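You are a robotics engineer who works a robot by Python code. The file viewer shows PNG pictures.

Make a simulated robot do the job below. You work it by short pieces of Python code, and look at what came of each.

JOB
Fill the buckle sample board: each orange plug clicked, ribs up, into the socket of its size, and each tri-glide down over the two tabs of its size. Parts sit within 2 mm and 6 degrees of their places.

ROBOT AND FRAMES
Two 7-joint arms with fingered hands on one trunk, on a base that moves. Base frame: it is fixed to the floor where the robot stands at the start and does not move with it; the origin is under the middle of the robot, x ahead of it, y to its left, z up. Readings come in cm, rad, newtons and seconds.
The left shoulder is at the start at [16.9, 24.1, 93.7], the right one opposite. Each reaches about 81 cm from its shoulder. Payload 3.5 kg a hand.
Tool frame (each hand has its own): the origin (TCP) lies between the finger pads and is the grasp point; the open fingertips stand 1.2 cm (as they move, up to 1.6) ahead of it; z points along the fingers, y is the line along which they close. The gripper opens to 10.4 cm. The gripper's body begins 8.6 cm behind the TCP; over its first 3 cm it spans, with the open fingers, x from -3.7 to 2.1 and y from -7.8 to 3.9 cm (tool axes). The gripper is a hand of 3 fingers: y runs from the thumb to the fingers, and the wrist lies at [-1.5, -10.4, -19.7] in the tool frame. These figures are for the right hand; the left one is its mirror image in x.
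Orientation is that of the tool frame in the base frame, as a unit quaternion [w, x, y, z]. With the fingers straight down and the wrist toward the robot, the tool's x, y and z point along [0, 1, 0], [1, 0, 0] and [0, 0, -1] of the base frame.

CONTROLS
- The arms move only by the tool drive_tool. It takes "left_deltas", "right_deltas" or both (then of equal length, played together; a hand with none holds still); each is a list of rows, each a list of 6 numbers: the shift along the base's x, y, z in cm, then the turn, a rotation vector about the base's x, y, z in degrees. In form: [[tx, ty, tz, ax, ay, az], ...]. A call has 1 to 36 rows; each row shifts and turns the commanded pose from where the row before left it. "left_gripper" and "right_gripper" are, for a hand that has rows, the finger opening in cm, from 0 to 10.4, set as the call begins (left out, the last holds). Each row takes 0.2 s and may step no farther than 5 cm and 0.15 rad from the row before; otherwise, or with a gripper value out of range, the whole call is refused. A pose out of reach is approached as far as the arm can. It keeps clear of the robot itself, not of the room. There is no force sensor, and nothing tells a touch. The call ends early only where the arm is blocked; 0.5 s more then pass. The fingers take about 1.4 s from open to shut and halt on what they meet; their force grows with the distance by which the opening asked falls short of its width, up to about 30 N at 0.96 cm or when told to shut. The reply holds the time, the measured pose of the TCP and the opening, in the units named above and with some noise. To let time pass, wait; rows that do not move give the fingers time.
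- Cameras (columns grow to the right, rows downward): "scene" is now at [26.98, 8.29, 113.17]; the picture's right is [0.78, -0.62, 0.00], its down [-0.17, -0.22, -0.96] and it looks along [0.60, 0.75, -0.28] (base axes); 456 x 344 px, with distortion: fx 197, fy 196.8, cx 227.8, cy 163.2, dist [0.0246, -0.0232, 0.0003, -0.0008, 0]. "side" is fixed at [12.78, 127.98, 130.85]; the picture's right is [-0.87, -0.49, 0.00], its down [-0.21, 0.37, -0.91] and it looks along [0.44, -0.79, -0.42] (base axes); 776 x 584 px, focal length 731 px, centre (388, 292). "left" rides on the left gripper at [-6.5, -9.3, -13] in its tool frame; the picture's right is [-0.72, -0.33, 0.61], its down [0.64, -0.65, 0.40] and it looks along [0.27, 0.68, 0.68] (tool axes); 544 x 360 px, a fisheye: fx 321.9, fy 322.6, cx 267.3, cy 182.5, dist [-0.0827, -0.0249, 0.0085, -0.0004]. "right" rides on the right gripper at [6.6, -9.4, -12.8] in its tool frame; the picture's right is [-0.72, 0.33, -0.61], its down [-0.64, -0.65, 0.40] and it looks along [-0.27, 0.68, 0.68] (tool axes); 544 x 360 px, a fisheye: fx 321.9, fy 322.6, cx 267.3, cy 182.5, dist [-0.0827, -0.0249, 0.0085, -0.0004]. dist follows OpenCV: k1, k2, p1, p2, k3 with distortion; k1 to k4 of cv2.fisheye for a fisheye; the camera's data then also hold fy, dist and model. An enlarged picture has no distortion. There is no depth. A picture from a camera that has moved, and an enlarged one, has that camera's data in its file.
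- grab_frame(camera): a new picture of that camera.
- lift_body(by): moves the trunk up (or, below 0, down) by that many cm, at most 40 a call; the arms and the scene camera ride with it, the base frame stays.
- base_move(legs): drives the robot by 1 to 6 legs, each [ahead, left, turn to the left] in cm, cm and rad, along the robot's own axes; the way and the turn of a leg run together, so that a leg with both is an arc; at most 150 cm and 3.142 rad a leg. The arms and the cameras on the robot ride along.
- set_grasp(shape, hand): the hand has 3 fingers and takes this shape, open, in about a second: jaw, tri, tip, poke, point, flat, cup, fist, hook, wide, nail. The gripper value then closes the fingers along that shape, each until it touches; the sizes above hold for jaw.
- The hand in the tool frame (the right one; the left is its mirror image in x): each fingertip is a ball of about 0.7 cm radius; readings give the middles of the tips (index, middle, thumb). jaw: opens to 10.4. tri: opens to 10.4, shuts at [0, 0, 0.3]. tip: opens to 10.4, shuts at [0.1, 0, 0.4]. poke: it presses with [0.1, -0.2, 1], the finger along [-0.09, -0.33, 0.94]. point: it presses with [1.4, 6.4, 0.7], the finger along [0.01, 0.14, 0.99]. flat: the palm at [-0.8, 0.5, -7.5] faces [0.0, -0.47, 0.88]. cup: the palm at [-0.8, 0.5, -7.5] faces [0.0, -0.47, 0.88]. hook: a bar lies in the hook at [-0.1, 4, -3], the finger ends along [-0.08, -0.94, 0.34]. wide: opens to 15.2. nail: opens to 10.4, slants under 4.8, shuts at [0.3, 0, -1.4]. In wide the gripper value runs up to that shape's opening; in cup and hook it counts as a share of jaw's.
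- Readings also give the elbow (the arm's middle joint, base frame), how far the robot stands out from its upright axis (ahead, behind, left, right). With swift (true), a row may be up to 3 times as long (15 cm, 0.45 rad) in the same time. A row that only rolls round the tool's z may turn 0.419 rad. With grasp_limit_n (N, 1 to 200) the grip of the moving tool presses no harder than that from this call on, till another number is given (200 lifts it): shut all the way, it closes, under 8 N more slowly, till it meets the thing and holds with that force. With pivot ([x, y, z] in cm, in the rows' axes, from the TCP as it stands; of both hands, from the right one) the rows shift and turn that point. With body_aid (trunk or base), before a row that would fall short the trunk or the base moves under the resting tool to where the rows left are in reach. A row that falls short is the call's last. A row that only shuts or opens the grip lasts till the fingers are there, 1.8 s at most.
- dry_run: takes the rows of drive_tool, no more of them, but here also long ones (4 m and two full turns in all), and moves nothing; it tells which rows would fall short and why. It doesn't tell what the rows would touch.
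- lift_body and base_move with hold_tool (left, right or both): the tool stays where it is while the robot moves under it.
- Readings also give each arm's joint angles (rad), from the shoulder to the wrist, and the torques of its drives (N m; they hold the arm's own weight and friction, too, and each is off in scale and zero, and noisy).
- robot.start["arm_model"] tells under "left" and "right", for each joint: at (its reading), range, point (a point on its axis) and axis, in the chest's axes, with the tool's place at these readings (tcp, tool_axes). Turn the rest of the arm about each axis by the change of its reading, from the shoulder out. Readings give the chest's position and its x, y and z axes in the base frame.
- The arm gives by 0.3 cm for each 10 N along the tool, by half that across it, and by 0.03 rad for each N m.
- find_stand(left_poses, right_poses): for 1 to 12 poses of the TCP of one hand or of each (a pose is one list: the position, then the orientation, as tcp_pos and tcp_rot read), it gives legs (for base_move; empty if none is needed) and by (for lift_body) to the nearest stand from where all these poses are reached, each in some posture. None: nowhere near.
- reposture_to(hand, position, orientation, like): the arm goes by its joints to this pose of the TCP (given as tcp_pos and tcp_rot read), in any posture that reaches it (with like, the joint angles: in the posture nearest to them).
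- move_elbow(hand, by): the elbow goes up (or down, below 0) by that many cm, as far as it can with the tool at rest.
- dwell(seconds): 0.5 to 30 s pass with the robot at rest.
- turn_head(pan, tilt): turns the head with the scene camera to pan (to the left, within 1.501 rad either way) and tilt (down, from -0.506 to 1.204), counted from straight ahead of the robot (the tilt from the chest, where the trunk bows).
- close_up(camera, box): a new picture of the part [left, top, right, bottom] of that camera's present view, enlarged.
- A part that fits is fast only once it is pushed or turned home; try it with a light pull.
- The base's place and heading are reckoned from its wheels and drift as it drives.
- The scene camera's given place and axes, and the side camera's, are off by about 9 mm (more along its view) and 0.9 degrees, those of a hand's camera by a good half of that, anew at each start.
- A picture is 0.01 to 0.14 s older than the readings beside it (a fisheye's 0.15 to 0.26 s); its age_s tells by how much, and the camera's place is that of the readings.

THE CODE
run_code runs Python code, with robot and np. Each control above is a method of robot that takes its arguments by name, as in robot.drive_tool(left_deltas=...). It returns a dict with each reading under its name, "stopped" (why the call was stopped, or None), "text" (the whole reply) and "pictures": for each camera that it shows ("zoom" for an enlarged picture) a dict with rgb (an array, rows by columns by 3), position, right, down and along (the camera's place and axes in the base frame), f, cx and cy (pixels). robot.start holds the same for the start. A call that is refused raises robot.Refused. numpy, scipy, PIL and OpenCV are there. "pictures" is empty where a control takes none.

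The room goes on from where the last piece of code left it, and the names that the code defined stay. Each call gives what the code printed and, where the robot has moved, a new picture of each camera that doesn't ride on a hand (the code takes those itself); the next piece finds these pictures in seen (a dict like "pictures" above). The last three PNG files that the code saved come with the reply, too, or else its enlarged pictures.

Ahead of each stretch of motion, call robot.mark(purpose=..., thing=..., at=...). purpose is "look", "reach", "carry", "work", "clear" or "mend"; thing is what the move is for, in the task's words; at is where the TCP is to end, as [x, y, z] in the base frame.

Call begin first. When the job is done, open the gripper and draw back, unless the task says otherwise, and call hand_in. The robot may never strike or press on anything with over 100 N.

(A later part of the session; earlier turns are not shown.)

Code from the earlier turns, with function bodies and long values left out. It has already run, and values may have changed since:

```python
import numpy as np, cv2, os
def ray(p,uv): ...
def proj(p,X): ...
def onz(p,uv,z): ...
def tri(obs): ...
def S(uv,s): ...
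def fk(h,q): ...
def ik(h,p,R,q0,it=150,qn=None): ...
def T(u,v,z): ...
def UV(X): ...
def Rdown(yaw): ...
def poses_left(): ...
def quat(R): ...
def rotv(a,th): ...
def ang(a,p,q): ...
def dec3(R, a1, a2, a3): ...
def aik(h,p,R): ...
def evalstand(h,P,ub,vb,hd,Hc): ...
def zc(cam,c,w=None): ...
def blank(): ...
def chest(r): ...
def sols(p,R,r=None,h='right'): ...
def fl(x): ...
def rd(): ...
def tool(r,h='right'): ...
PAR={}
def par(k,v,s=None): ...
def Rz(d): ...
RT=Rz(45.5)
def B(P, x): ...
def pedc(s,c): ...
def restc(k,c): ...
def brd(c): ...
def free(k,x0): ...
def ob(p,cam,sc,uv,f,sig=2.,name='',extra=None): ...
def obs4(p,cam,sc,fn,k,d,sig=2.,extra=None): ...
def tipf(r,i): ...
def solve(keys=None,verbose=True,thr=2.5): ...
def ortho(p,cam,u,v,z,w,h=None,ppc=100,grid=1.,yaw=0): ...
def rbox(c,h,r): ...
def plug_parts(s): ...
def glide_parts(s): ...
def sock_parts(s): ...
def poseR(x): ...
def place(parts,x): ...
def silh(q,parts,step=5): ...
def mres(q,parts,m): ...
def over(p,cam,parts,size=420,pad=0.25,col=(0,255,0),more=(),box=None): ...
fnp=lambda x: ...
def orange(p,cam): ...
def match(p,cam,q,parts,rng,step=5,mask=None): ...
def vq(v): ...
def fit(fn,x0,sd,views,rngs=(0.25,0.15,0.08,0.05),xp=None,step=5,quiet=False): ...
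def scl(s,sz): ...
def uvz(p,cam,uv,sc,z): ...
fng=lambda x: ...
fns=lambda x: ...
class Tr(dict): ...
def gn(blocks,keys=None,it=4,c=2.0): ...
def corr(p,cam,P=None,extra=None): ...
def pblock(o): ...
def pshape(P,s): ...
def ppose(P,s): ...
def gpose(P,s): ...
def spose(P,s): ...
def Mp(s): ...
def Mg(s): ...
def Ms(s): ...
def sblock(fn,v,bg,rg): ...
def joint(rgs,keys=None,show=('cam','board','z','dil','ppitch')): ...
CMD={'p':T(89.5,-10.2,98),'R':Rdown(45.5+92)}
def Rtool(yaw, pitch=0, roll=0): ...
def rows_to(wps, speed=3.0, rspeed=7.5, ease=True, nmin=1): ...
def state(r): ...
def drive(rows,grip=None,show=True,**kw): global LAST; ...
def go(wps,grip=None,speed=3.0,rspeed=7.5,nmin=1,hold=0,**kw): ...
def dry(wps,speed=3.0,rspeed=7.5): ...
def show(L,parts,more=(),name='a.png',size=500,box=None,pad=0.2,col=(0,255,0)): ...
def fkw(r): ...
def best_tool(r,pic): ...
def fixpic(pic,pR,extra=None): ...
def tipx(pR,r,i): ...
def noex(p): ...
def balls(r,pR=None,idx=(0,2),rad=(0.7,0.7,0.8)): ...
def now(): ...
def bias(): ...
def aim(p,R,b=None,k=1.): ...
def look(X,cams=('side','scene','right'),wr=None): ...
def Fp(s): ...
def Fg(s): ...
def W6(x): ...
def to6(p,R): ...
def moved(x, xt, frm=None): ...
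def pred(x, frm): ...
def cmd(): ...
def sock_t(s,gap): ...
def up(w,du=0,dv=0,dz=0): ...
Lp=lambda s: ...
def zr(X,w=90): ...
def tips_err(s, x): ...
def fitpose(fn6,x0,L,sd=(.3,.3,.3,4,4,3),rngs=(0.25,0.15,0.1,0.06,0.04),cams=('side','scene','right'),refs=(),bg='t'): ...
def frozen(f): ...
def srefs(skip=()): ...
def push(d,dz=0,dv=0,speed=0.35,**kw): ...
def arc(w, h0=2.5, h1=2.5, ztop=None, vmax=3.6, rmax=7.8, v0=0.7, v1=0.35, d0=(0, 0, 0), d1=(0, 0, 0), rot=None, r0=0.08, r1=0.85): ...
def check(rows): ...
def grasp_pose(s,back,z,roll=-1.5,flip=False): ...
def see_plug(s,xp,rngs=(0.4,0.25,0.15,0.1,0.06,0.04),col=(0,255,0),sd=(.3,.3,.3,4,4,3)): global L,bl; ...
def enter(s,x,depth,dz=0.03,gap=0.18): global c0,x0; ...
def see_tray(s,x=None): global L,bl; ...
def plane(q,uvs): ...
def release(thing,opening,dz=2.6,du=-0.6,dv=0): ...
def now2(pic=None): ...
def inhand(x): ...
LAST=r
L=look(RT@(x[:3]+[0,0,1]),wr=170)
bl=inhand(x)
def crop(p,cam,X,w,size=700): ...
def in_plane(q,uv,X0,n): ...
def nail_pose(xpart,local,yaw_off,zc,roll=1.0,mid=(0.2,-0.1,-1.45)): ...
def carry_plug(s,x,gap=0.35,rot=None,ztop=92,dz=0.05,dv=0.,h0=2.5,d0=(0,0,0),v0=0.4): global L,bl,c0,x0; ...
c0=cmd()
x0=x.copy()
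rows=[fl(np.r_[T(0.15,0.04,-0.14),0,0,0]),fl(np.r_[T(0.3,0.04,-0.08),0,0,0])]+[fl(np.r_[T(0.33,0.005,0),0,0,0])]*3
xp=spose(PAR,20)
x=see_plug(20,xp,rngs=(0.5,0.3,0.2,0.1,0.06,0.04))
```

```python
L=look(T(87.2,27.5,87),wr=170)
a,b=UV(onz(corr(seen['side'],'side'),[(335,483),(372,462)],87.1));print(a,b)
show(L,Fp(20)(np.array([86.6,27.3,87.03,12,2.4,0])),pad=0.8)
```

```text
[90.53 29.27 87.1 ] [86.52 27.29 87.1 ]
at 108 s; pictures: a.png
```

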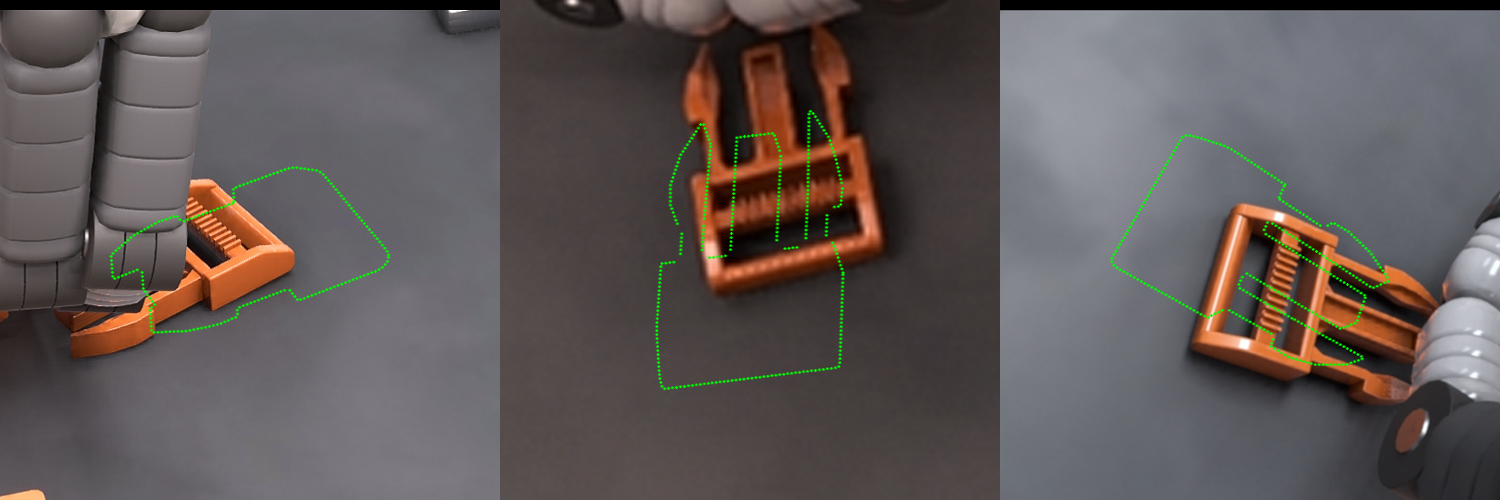

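```python
x=fitpose(Fp(20),np.array([88.3,27.4,87.03,20,2.4,0]),L,refs=srefs((20,)),bg='b',rngs=(0.4,0.25,0.15,0.1,0.06,0.04),sd=(.3,.3,.1,5,1,1))
x20=x.copy();print(UV(B(PAR,[0,31.2,0])))
w=nail_pose(x20,[-0.85,0,0],90,x20[2]+0.385+0.42,1.0,mid=(0.25,-0.1,-1.4));w=up(w,-0.12,0,-0.03);print(UV(w[0]))
robot.mark(purpose='mend',thing='20 mm plug',at=fl(w[0]))
c=cmd();mid=((c[0]+w[0])/2+T(-0.6,0,0.9),Rtool(100,0,1))
r=go([up(c,-0.8,0,0.3),mid,up(w,0,0,0.7),w],speed=0.8,rspeed=5,grip=3.6,grasp_limit_n=5)
def see_board(s,xp,rngs=(0.3,0.2,0.1,0.06,0.04),sd=(.3,.3,.3,4,4,3),F=None):
    global L,bl
    F=F or Fp(s);L=look(RT@xp[:3],wr=110+2*s)
    x=fitpose(F,xp,L,bg='b',rngs=rngs,sd=sd);bl=inhand(x)
    show(L,F(x),[(bl,(0,255,255))]);return x
x=see_board(20,x20)
```

```text
fit [88.4  27.27 87.06 21.03  2.57  0.6 ] sd [0.01 0.01 0.01 0.15 0.17 0.35] [(107, 0.03), (99, 0.24), (206, 0.06), (25, 0.13), (30, 0.39), (11, 0.18)] e [ 0.08  0.05  0.03 -0.25  0.31 -0.08] h [ 0.01  0.   -0.01 -0.01  0.   -0.  ]
[76.53 31.5   0.  ]
[87.69 27.13 86.43]
t 110.2 stop None tcp [87.92 27.09 86.36] err [ 0.23 -0.03 -0.07] [ 0.14 -0.05  0.22] open 3.6 tips [[0.18, 2.47, -1.37], [-0.92, -0.43, -4.7], [0.1, -2.47, -1.48]] 
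 q [0.841, 0.229, -0.649, 0.949, 1.121, -1.182, -1.045] elbow [ 77.14  -4.58 109.85] tq [15.29, 0.23, 3.97, 4.75, 0.38, 0.25, -0.06] chest z 129.51
["right joints allow a turn about the tool's z of: [2.618, -0.349]"]
fit [88.38 27.23 87.02 20.98  2.41  0.45] sd [0.01 0.03 0.03 0.19 0.28 0.27] [(93, 0.03), (91, 0.22), (189, 0.07)] e [ 0.1  -0.01 -0.01 -0.02  0.36 -0.05] h [ 0.03  0.01  0.   -0.04  0.02 -0.  ]
balls in part [array([-0.55,  2.67,  0.84]), array([-0.47, -2.27,  1.05])] tcp by eye [88.02 27.27 86.57] minus cmd [0.33 0.15 0.13]
at 110 s; pictures: scene, side, a.png
```

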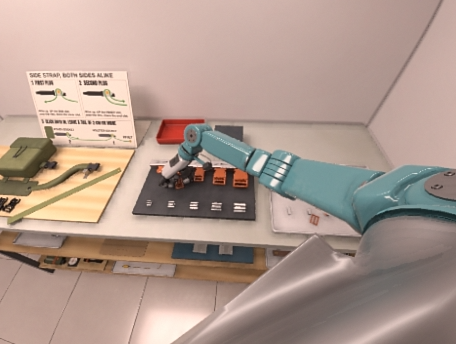

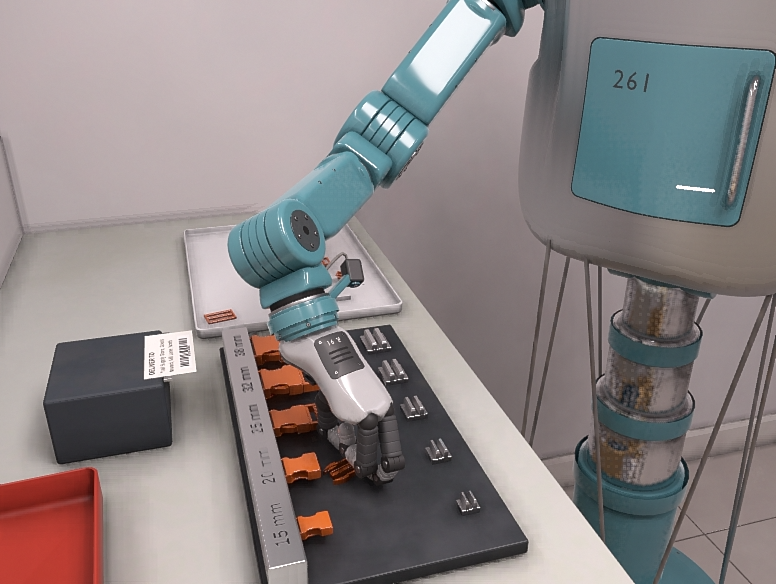

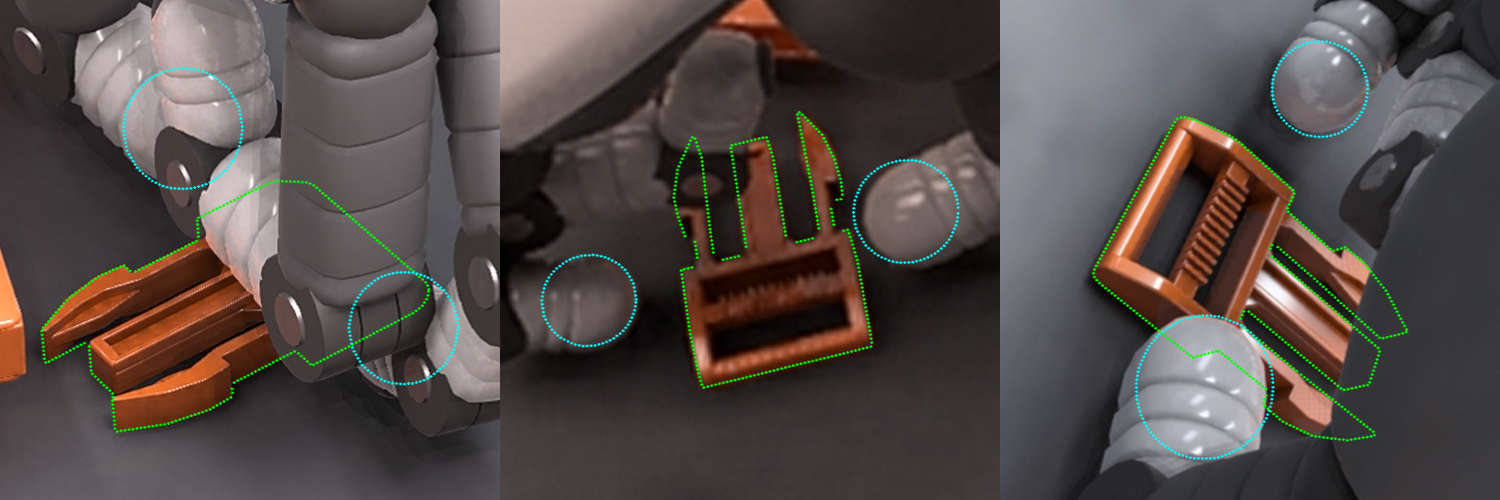

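```python
d=poseR(x)@[-0.2,-0.12,-0.17]
r=go([up(cmd(),*d)],speed=1,show=False)
r=drive([[0.]*6]*3,grip=0,grasp_limit_n=5)
x=see_board(20,x)
```

```text
t 112.5 stop None tcp [87.84 26.89 86.3 ] err [ 0.3  -0.05  0.03] [ 0.25 -0.08  0.06] open 2.0 tips [[0.34, 1.72, -1.29], [-0.85, -0.4, -5.4], [0.23, -1.98, -1.51]] 
 q [0.827, 0.239, -0.648, 0.976, 1.119, -1.182, -1.035] elbow [ 76.67  -4.95 109.13] tq [14.21, -0.06, 3.5, 4.65, 0.35, 0.3, -0.05] chest z 129.51
["right joints allow a turn about the tool's z of: [2.618, -0.349]"]
fit [88.46 27.09 87.05 23.48 -0.3   0.7 ] sd [0.01 0.03 0.02 0.17 0.26 0.27] [(108, 0.04), (79, 0.19), (139, 0.06)] e [ 0.06  0.03 -0.01 -0.15  0.22 -0.08] h [ 0.01  0.01 -0.   -0.04  0.01 -0.  ]
balls in part [array([-0.79,  1.85,  0.64]), array([-0.84, -1.84,  0.96])] tcp by eye [87.94 26.97 86.45] minus cmd [0.4  0.02 0.18]
at 113 s; pictures: scene, side, a.png
```

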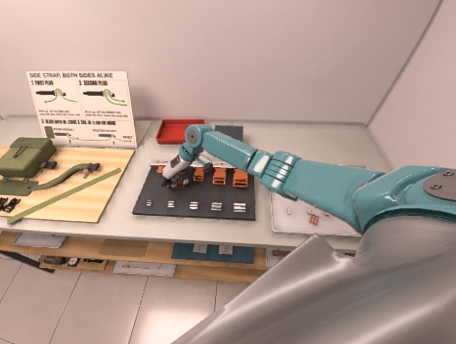

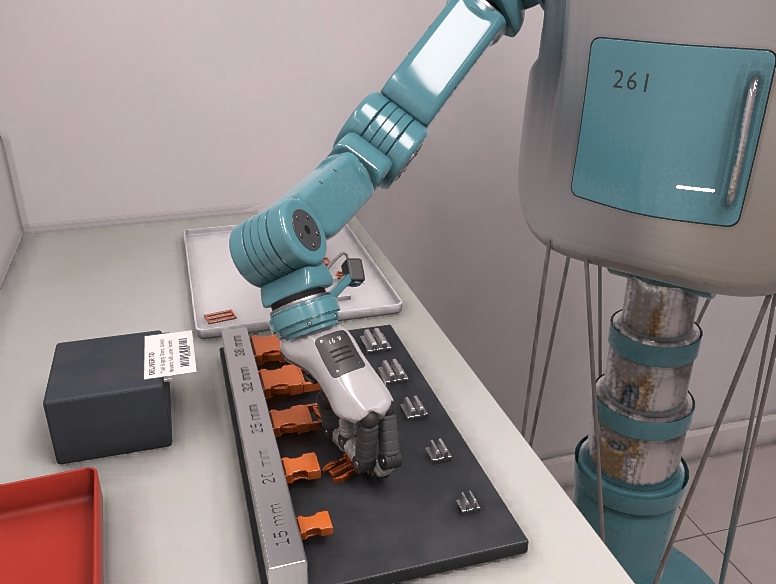

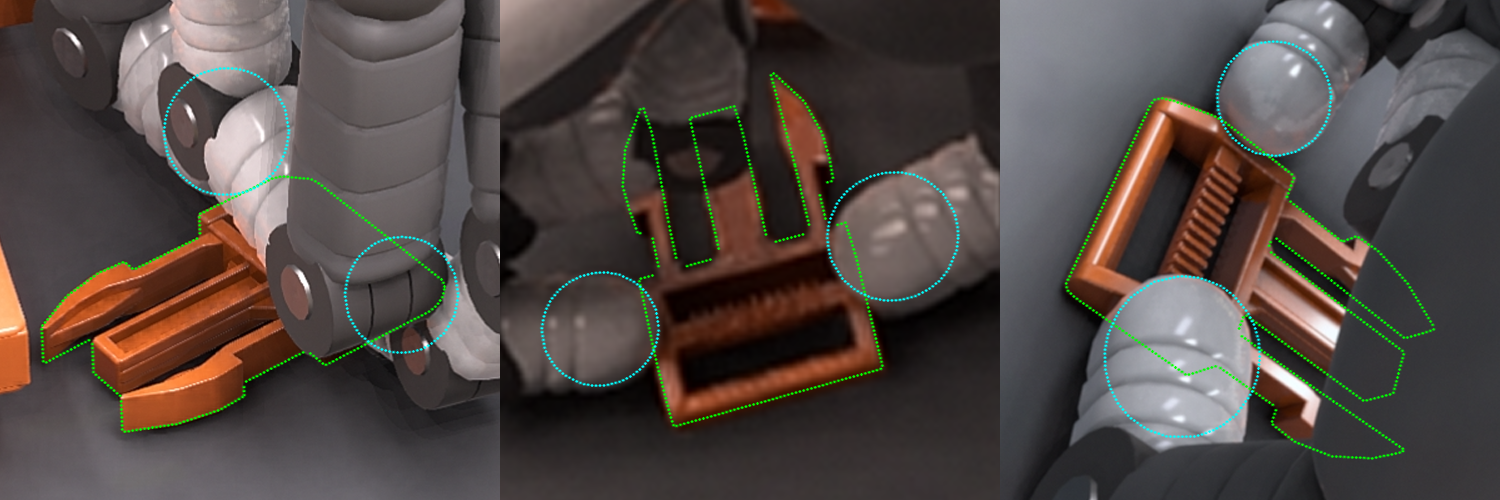

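```python
def edge_t(s,xb,vb=31.2,dz=0.1): return np.r_[RT.T@B(PAR,[xb,vb,PAR['zb'][0]+0.02+pshape(PAR,s)[1]/2+dz]),PAR['board'][2],1.0,0]
c0=cmd();x0=x.copy();w=moved(x,edge_t(20,0.5,dz=0.18));print(UV(w[0]))
rows=[[0,0,0.12,0,0,0],[0,0,0.2,0,0,0]];CMD['p']=c0[0]+[0,0,0.32];rows+=arc(w,h0=1.2,h1=1.6,ztop=88.9,v0=0.35,vmax=2.5,v1=0.25);CMD['p']=c0[0]
if check(rows):
    robot.mark(purpose='mend',thing='20 mm plug',at=fl(w[0]))
    drive(rows)
    x=see_board(20,pred(x0,c0));print('board coords',Rz(-PAR['board'][2])@(x[:3]-[*PAR['board'][:2],PAR['zb'][0]]))
```

```text
[76.11 31.72 86.44]
13 rows: every row is in reach
t 115.7 stop None tcp [76.29 31.66 86.49] err [ 0.19 -0.05  0.05] [ 0.38 -0.1   0.2 ] open 1.98 tips [[0.34, 1.72, -1.29], [-0.9, -0.22, -5.56], [0.23, -1.98, -1.51]] 
 q [0.604, 0.143, -0.75, 1.419, 0.593, -1.121, -0.188] elbow [ 71.28  -5.64 104.32] tq [11.32, -1.0, 3.5, 5.6, 0.14, 0.4, -0.03] chest z 129.51
["right joints allow a turn about the tool's z of: [1.047, -1.047]"]
fit [77.01 31.66 87.08 -0.27 -5.64  0.27] sd [0.01 0.03 0.02 0.2  0.25 0.26] [(104, 0.03), (55, 0.18), (143, 0.06)] e [ 0.05 -0.04  0.01  0.08  0.13 -0.08] h [ 0.01  0.02 -0.   -0.06  0.01 -0.  ]
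balls in part [array([-0.84,  1.84,  0.8 ]), array([-0.77, -1.86,  1.11])] tcp by eye [76.37 31.74 86.55] minus cmd [0.27 0.03 0.11]
board coords [ 0.48 31.36  0.46]
at 116 s; pictures: scene, side, a.png
```

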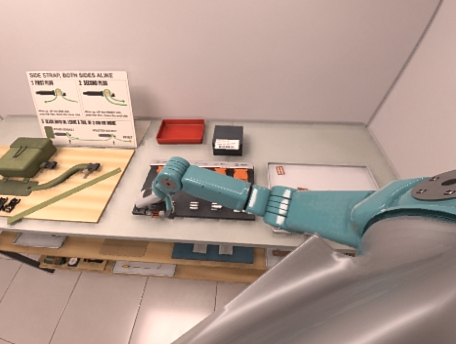

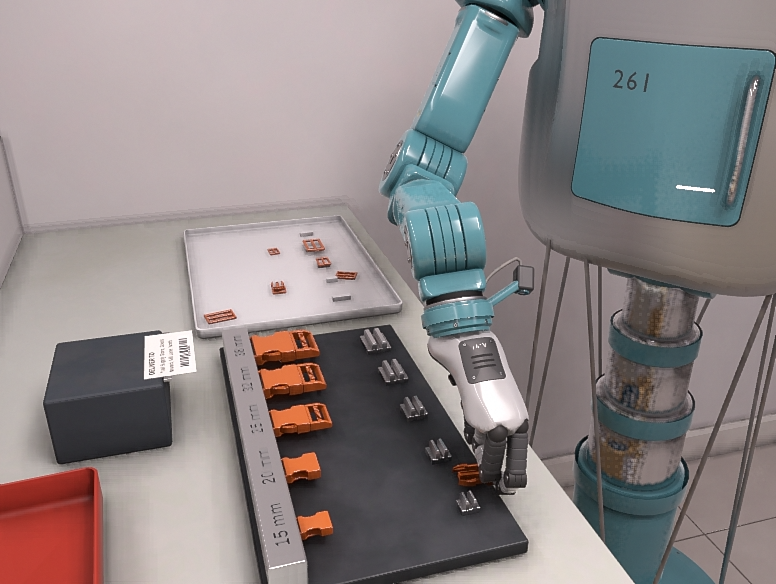

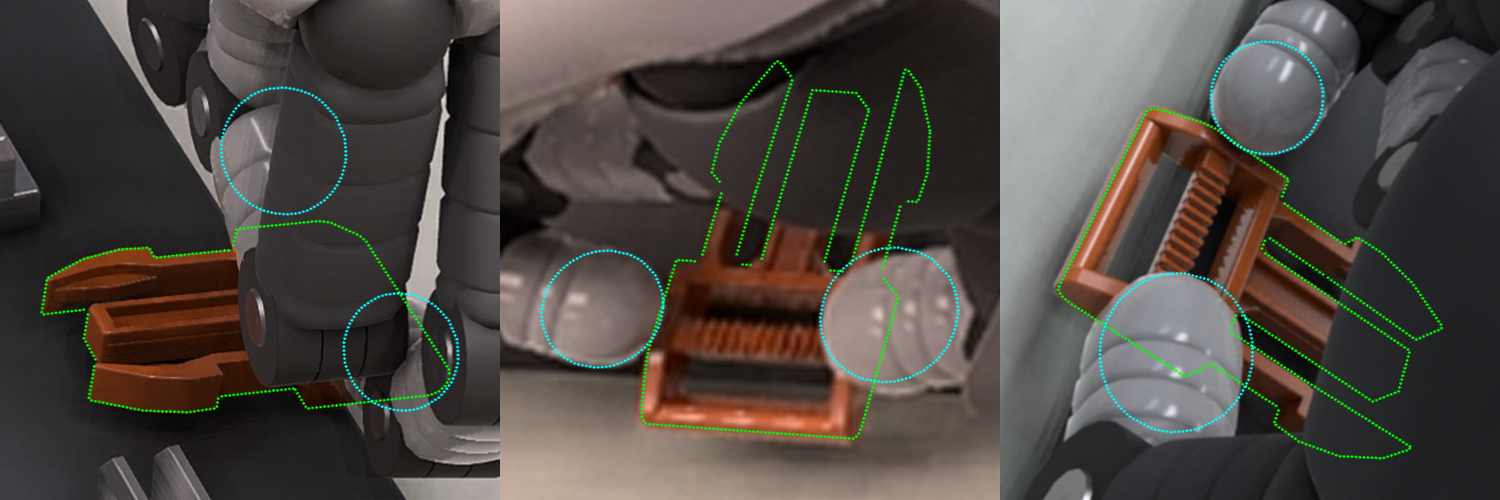

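```python
def retarget(xpart,local,R=None):
    # shift the command so that the middle between the tips, as seen, comes to a point of the part
    p,Rn=now2();tp=np.array(LAST['right_fingertips']);mid=(tp[0]+tp[2])/2+[0,0.05,0];m=p+Rn@mid
    pp,RR=W6(xpart);R=CMD['R'] if R is None else R
    return CMD['p']+(pp+RR@np.array(local)-m)-(R-CMD['R'])@mid,R
xr=x.copy();xr[2]=87.03;xr[4]=2.4;xr[5]=0
w=retarget(xr,[-1.08,0,0.1],Rtool(90+xr[3],0,-1.5));print(UV(w[0]))
rows=[[0.]*6]*2+rows_to([w],speed=0.3,rspeed=2)
r=drive(rows,grip=3.6)
x=see_board(20,xr)
```

```text
[75.95 31.77 85.67]
t 118.0 stop None tcp [76.23 31.69 85.94] err [ 0.28 -0.08  0.27] [-0.22  0.09 -0.2 ] open 3.61 tips [[0.16, 2.52, -1.4], [-0.99, -0.39, -4.8], [0.15, -2.58, -1.44]] 
 q [0.578, 0.159, -0.752, 1.429, 0.595, -1.054, -0.227] elbow [ 70.35  -6.2  104.02] tq [10.8, -0.66, 3.29, 5.57, 0.09, 0.5, -0.05] chest z 129.51
["right joints allow a turn about the tool's z of: [0.873, -1.222]"]
fit [77.05 31.61 87.04 -0.24  2.16  0.38] sd [0.01 0.03 0.02 0.22 0.26 0.27] [(96, 0.04), (46, 0.26), (144, 0.06)] e [ 0.08 -0.01  0.03  0.02  0.24 -0.07] h [ 0.03  0.01 -0.   -0.04  0.01 -0.01]
balls in part [array([-0.87,  2.7 ,  0.33]), array([-0.87, -2.4 ,  0.28])] tcp by eye [76.35 31.83 85.96] minus cmd [0.4  0.06 0.29]
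at 118 s; pictures: scene, side, a.png
```

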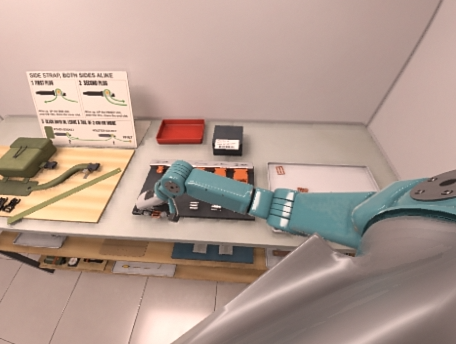

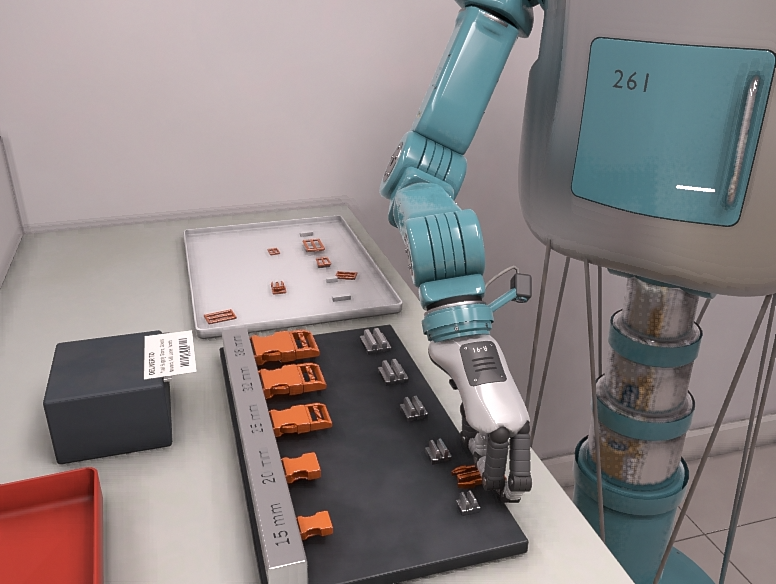

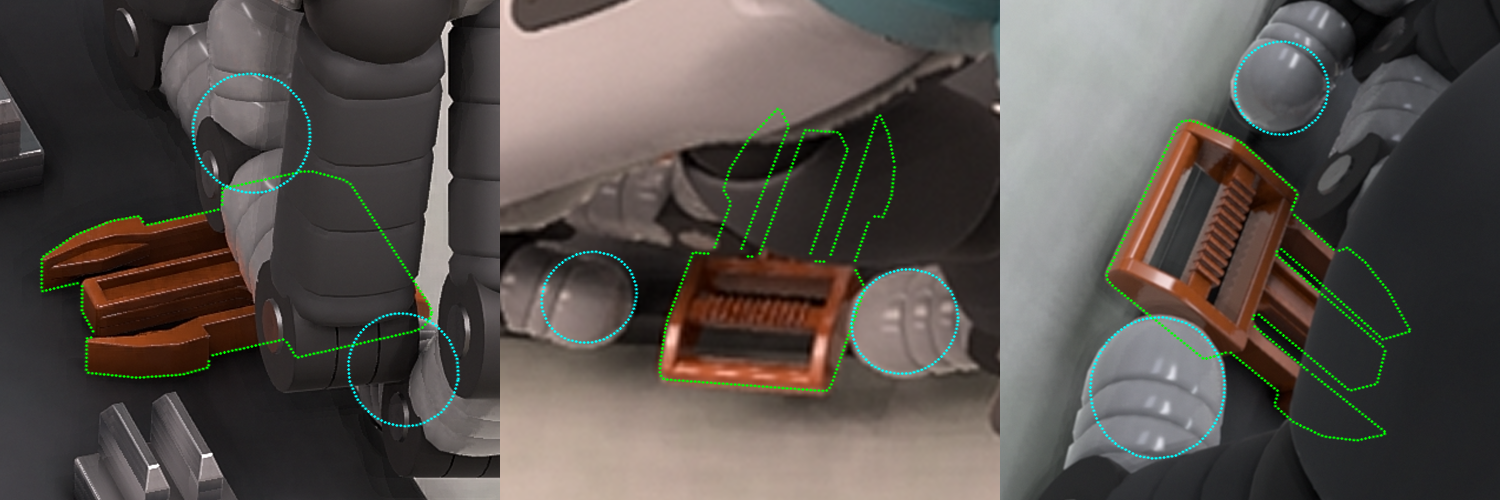

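```python
r=go([up(cmd(),-0.27,-0.1,-0.2)],speed=1,show=False)
r=drive([[0.]*6],grip=0,grasp_limit_n=4.5)
x=see_board(20,x)
```

```text
t 119.9 stop None tcp [75.83 31.65 85.63] err [ 0.15 -0.02  0.16] [ 0.1  -0.04 -0.05] open 2.41 tips [[0.25, 1.74, -1.48], [-0.91, -0.37, -4.93], [0.25, -2.14, -1.6]] 
 q [0.564, 0.161, -0.756, 1.436, 0.585, -1.044, -0.222] elbow [ 70.49  -6.43 104.18] tq [11.86, -1.33, 3.7, 5.88, 0.13, 0.59, -0.03] chest z 129.51
["right joints allow a turn about the tool's z of: [0.873, -1.222]"]
fit [77.05 31.58 87.09 -0.27  2.83  0.09] sd [0.01 0.03 0.03 0.25 0.31 0.29] [(101, 0.04), (30, 0.07), (69, 0.06)] e [ 0.06 -0.    0.02  0.04  0.19 -0.  ] h [ 0.02  0.02  0.   -0.05  0.01 -0.01]
balls in part [array([-1.34,  1.88,  0.07]), array([-1.35, -2.  ,  0.08])] tcp by eye [75.97 31.77 85.7 ] minus cmd [0.28 0.1  0.23]
at 120 s; pictures: scene, side, a.png
```

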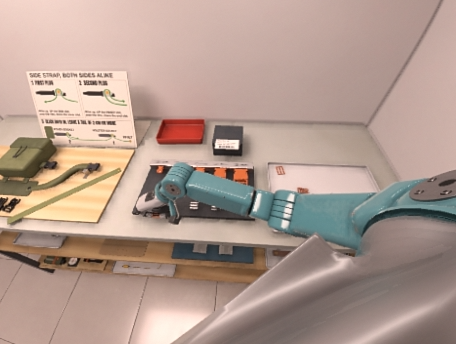

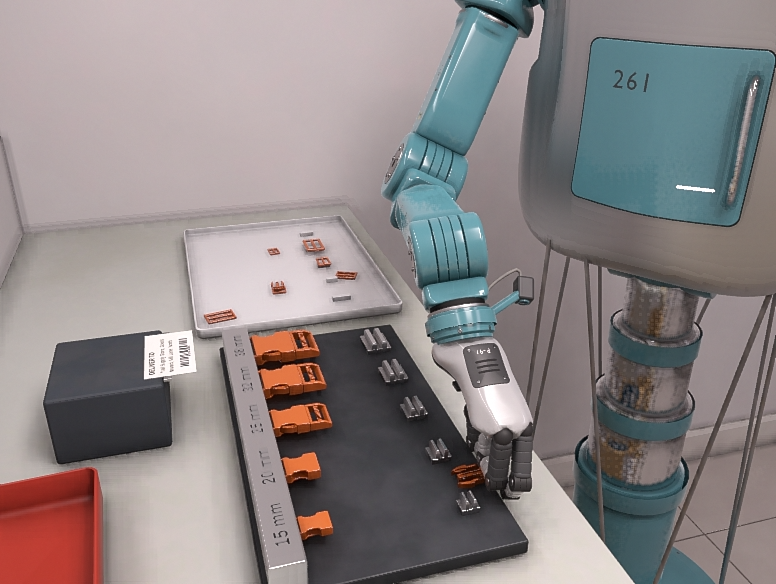

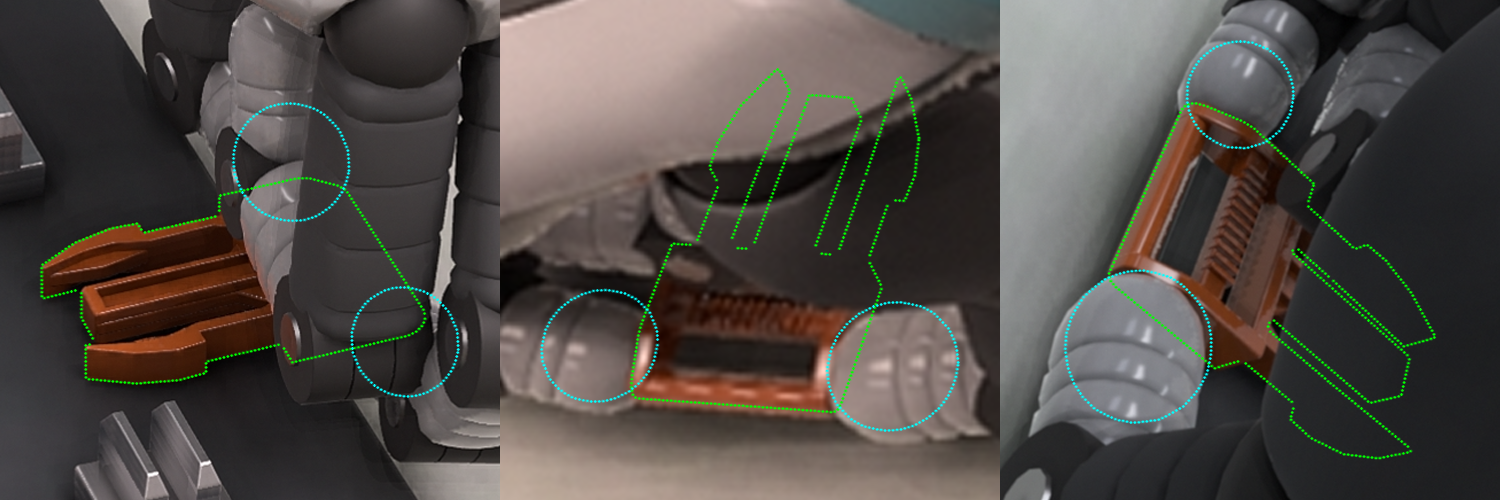

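```python
x[2]=87.05
x=carry_plug(20,x,gap=0.55,ztop=88.9,h0=2.5,dz=0.1,dv=0.0)
```

```text
10 rows: every row is in reach
t 122.3 stop None tcp [87.57 27.91 86.94] err [0.35 0.02 0.11] [ 0.15  0.05 -0.26] open 2.15 tips [[0.15, 1.76, -1.32], [-0.89, -0.24, -5.6], [0.2, -1.99, -1.49]] 
 q [0.702, 0.304, -0.686, 1.262, 0.857, -1.0, -0.503] elbow [ 75.45  -8.44 107.34] tq [13.67, -0.06, 4.75, 5.6, 0.14, 0.62, -0.01] chest z 129.62
["right joints allow a turn about the tool's z of: [1.92, -0.873]"]
fit [88.7  27.86 88.45  0.1  -0.29  0.94] sd [0.01 0.01 0.01 0.25 0.26 0.26] [(103, 0.05), (43, 0.23), (79, 0.07), (21, 0.23), (36, 0.23), (8, 0.21)] e [ 0.06  0.    0.   -0.01  0.17  0.  ] h [ 0.02  0.   -0.02 -0.01  0.01 -0.02]
tip [-0.36 -0.01  0.09] front [-3.09  0.02  0.08] yaw,pitch,roll [-0.69 -0.29  0.94]
balls in part [array([-1.24,  1.81, -0.08]), array([-1.27, -1.94,  0.04])] tcp by eye [87.7  27.95 87.04] minus cmd [0.48 0.06 0.21]
at 122 s; pictures: scene, side, a.png
```

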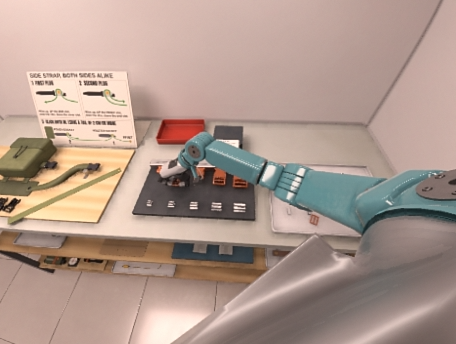

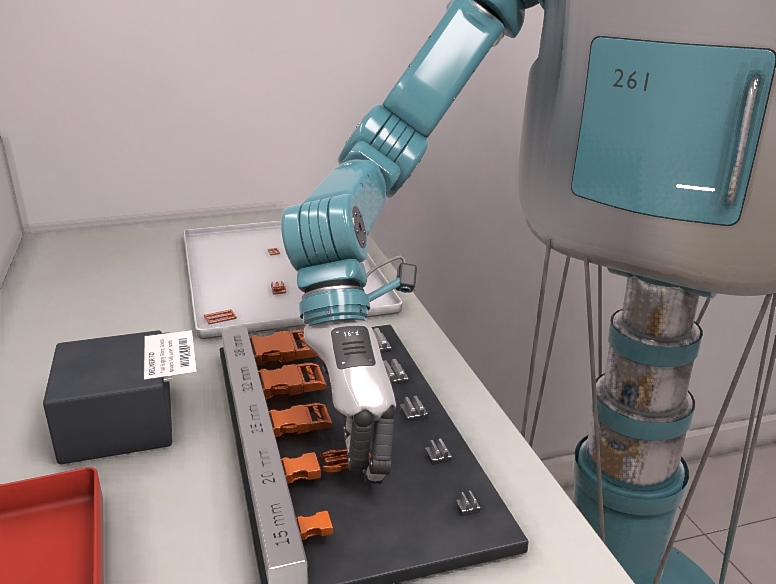

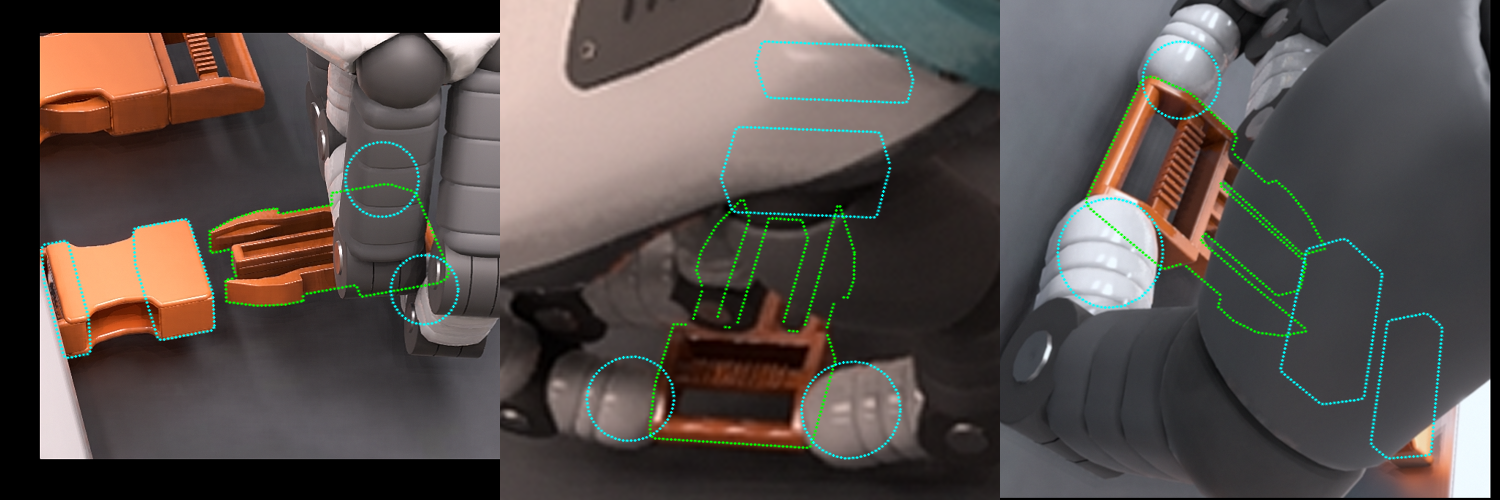

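```python
x=enter(20,x,0.85,dz=0.0,gap=0.2)
```

```text
t 123.7 stop None tcp [88.61 27.92 86.84] err [0.2  0.07 0.08] [0.11 0.15 0.06] open 2.15 tips [[0.15, 1.76, -1.32], [-0.89, -0.24, -5.6], [0.3, -1.96, -1.47]] 
 q [0.742, 0.291, -0.684, 1.183, 0.901, -1.011, -0.565] elbow [ 76.36  -7.31 107.99] tq [15.18, 0.86, 5.13, 5.17, 0.04, 0.71, -0.05] chest z 129.62
["right joints allow a turn about the tool's z of: [2.269, -0.698]"]
fit [89.74 27.89 88.38  1.03 -0.68  1.  ] sd [0.01 0.01 0.01 0.27 0.29 0.24] [(53, 0.04), (39, 0.17), (79, 0.05), (20, 0.14), (23, 0.18), (11, 0.11)] e [ 0.07  0.02 -0.03 -0.1   0.29 -0.  ] h [ 0.    0.   -0.01 -0.01 -0.   -0.01]
tip [0.68 0.05 0.04] front [-2.06  0.04  0.01] yaw,pitch,roll [ 0.25 -0.68  1.  ]
balls in part [array([-1.19,  1.82, -0.1 ]), array([-1.33, -1.9 ,  0.06])] tcp by eye [88.76 27.95 86.97] minus cmd [0.35 0.11 0.21]
at 124 s; pictures: scene, side, a.png
```

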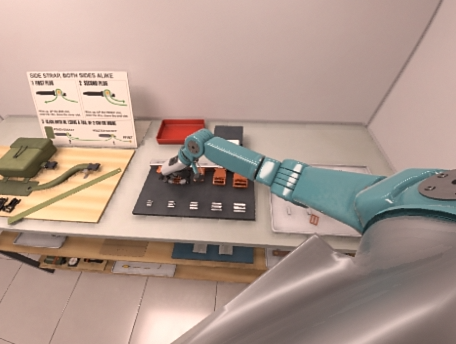

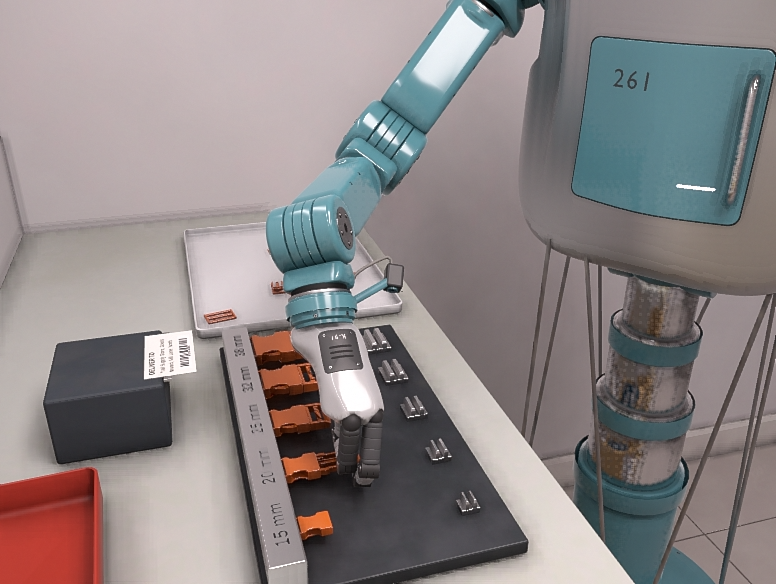

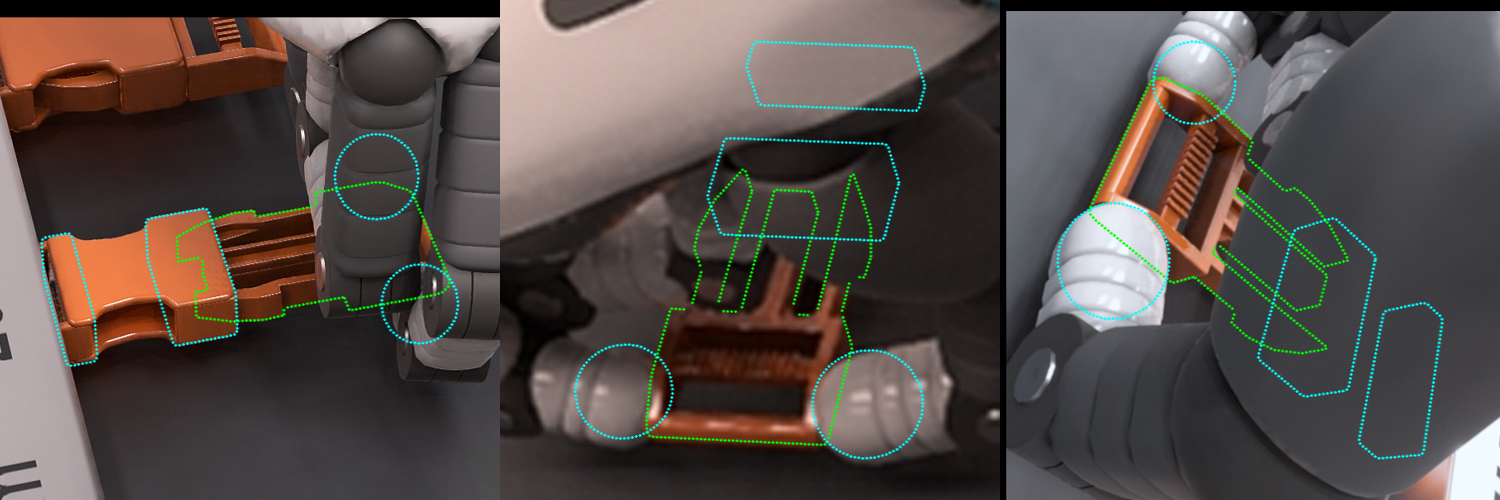

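```python
r=push(2.55,-0.0,-0.03,grip=0,grasp_limit_n=9,speed=0.4)
x=see_plug(20,spose(PAR,20),col=None)
```

```text
t 125.4 stop None tcp [90.88 27.93 86.87] err [-0.08  0.08  0.11] [0.11 0.15 0.16] open 2.0 tips [[0.15, 1.76, -1.32], [-0.97, -0.22, -5.7], [0.35, -1.9, -1.53]] 
 q [0.798, 0.274, -0.668, 1.058, 0.958, -0.998, -0.663] elbow [ 76.71  -6.07 108.97] tq [18.35, 2.1, 7.07, 5.42, -0.48, 1.7, -0.16] chest z 129.62
["right joints allow a turn about the tool's z of: [2.094, -0.524]"]
fit [91.92 27.92 88.24  0.68 -4.96 -1.12] sd [0.01 0.01 0.01 0.28 0.37 0.53] [(17, 0.16), (32, 0.11), (54, 0.03), (25, 0.18), (16, 0.32), (15, 0.09)] e [ 0.01  0.05 -0.   -0.21  0.01 -0.06] h [ 0.01  0.   -0.01 -0.02  0.   -0.01]
tip [2.85 0.04 0.11] front [ 0.12  0.04 -0.13] yaw,pitch,roll [-0.1  -4.96 -1.12]
balls in part [array([-1.09,  1.75,  0.05]), array([-1.23, -1.92,  0.16])] tcp by eye [91.06 27.91 86.83] minus cmd [0.1  0.06 0.08]
at 125 s; pictures: scene, side, a.png
```

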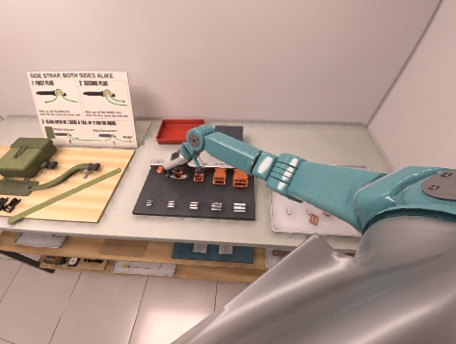

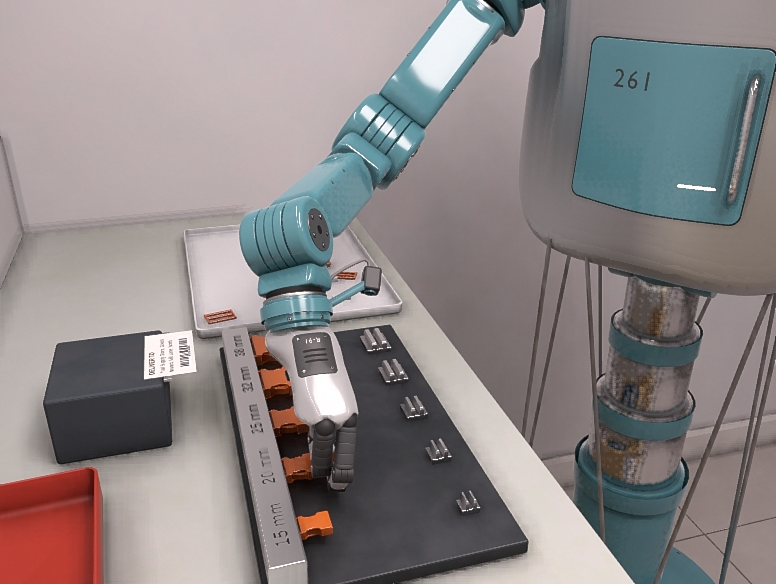

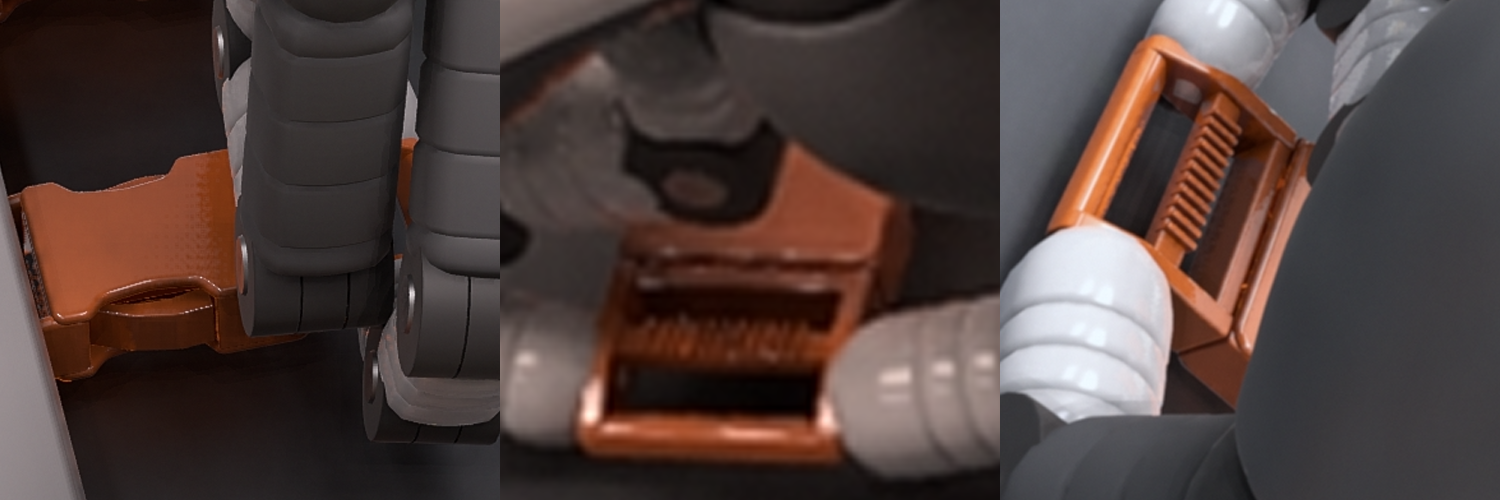

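```python
r=push(-0.8,0.0,speed=0.4)
x=see_plug(20,spose(PAR,20),col=None)
print(PAR['rest1'],PAR['zr'],PAR['ryaw'],pshape(PAR,15))
```

```text
t 126.2 stop None tcp [90.59 27.87 86.88] err [0.43 0.03 0.12] [ 0.09 -0.21 -0.1 ] open 1.99 tips [[0.15, 1.76, -1.32], [-0.97, -0.22, -5.7], [0.31, -1.91, -1.54]] 
 q [0.782, 0.279, -0.67, 1.093, 0.937, -0.998, -0.635] elbow [ 76.61  -6.51 108.64] tq [13.54, -0.95, 3.5, 6.45, 0.84, 0.14, 0.08] chest z 129.56
["right joints allow a turn about the tool's z of: [2.269, -0.524]"]
fit [91.76 27.84 88.33  0.21 -0.29 -0.7 ] sd [0.01 0.01 0.01 0.26 0.32 0.36] [(26, 0.03), (29, 0.09), (58, 0.07), (24, 0.17), (14, 0.13), (14, 0.1)] e [ 0.08  0.07  0.   -0.31  0.33 -0.05] h [ 0.01  0.   -0.01 -0.01  0.   -0.01]
tip [ 2.7  -0.06 -0.03] front [-0.04 -0.03 -0.04] yaw,pitch,roll [-0.57 -0.29 -0.7 ]
balls in part [array([-1.11,  1.77, -0.  ]), array([-1.22, -1.91,  0.12])] tcp by eye [90.9  27.87 86.97] minus cmd [0.74 0.03 0.21]
[ 80.94 -10.96   1.31   0.39] [86.13] [0.47] [0.98 0.65 1.6  1.04 0.42 0.79 0.45 1.01 0.96 0.45 2.31 0.65 0.45 0.22 2.01 0.45 0.   0.2 ]
at 126 s; pictures: scene, side, a.png
```

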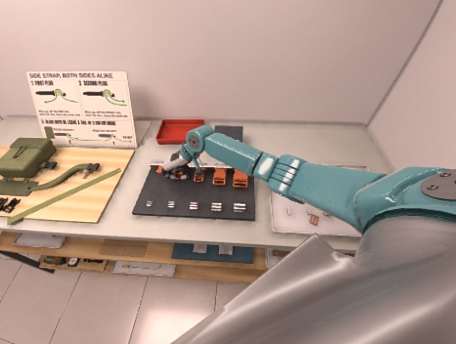

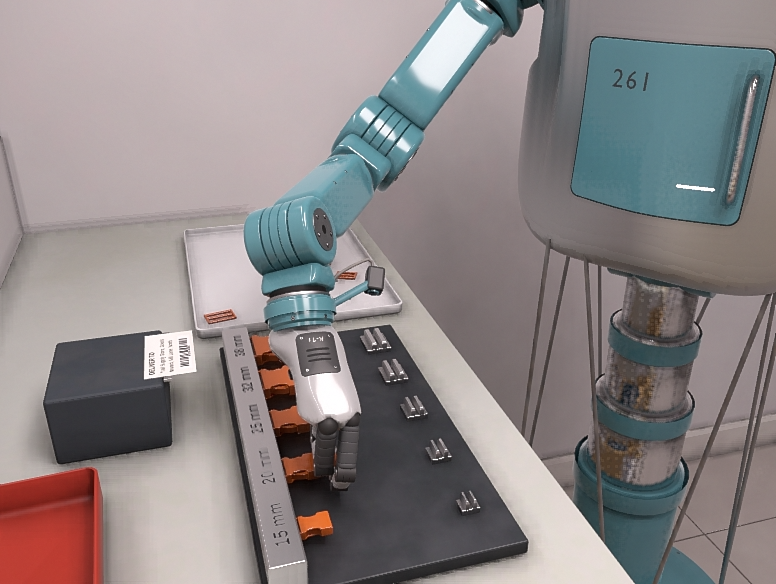

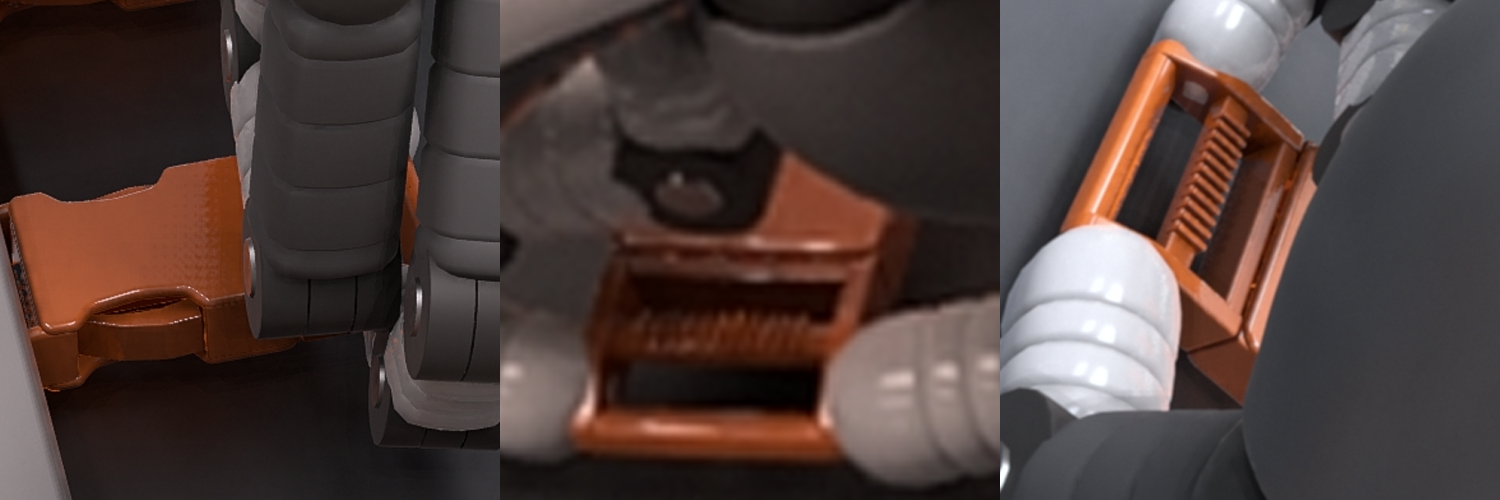

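```python
x15=ppose(PAR,15)
w=nail_pose(x15,[-0.65,0,0],90,86.55,0.0,mid=(0.25,-0.1,-1.42));print(UV(w[0]))
rows=arc(w,h0=3,h1=3,ztop=91.2,d0=(-0.8,0,0),v0=0.5)
if check(rows):
    robot.mark(purpose='clear',thing='20 mm plug',at=fl(CMD['p']+[0,0,2.5]))
    drive([[0.]*6],grip=3.2,show=False,grasp_limit_n=5)
    robot.mark(purpose='reach',thing='15 mm plug',at=fl(w[0]))
    drive(rows)
    x=see_tray(15)
```

```text
[ 89.26 -16.11  85.13]
21 rows: every row is in reach
t 132.0 stop None tcp [ 89.64 -16.06  85.43] err [0.38 0.05 0.3 ] [-0.15  0.07  0.33] open 3.32 tips [[0.23, 2.4, -1.44], [-0.86, -0.24, -4.78], [0.14, -2.41, -1.49]] 
 q [-0.527, 0.578, 0.283, 2.108, 0.152, -1.124, 0.876] elbow [ 57.27 -34.51 106.96] tq [1.15, 3.95, 4.72, 5.23, -0.33, 0.51, -0.05] chest z 129.58
["right joints allow a turn about the tool's z of: [3.84, -0.873]"]
fit [ 89.14 -16.48  85.77 -91.85   2.24   0.36] sd [0.01 0.04 0.02 0.17 0.2  0.44] [(80, 0.08), (5, 0.05), (186, 0.05)] e [ 0.06 -0.   -0.01 -0.03  0.23 -0.16] h [-0.   -0.    0.    0.01 -0.   -0.  ]
balls in part [array([-0.58,  2.85,  1.12]), array([-0.48, -1.96,  1.2 ])] tcp by eye [ 89.6  -16.2   85.49] minus cmd [ 0.34 -0.08  0.36]
ball z over tray [1.48, 1.52]
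at 132 s; pictures: scene, side, a.png
```

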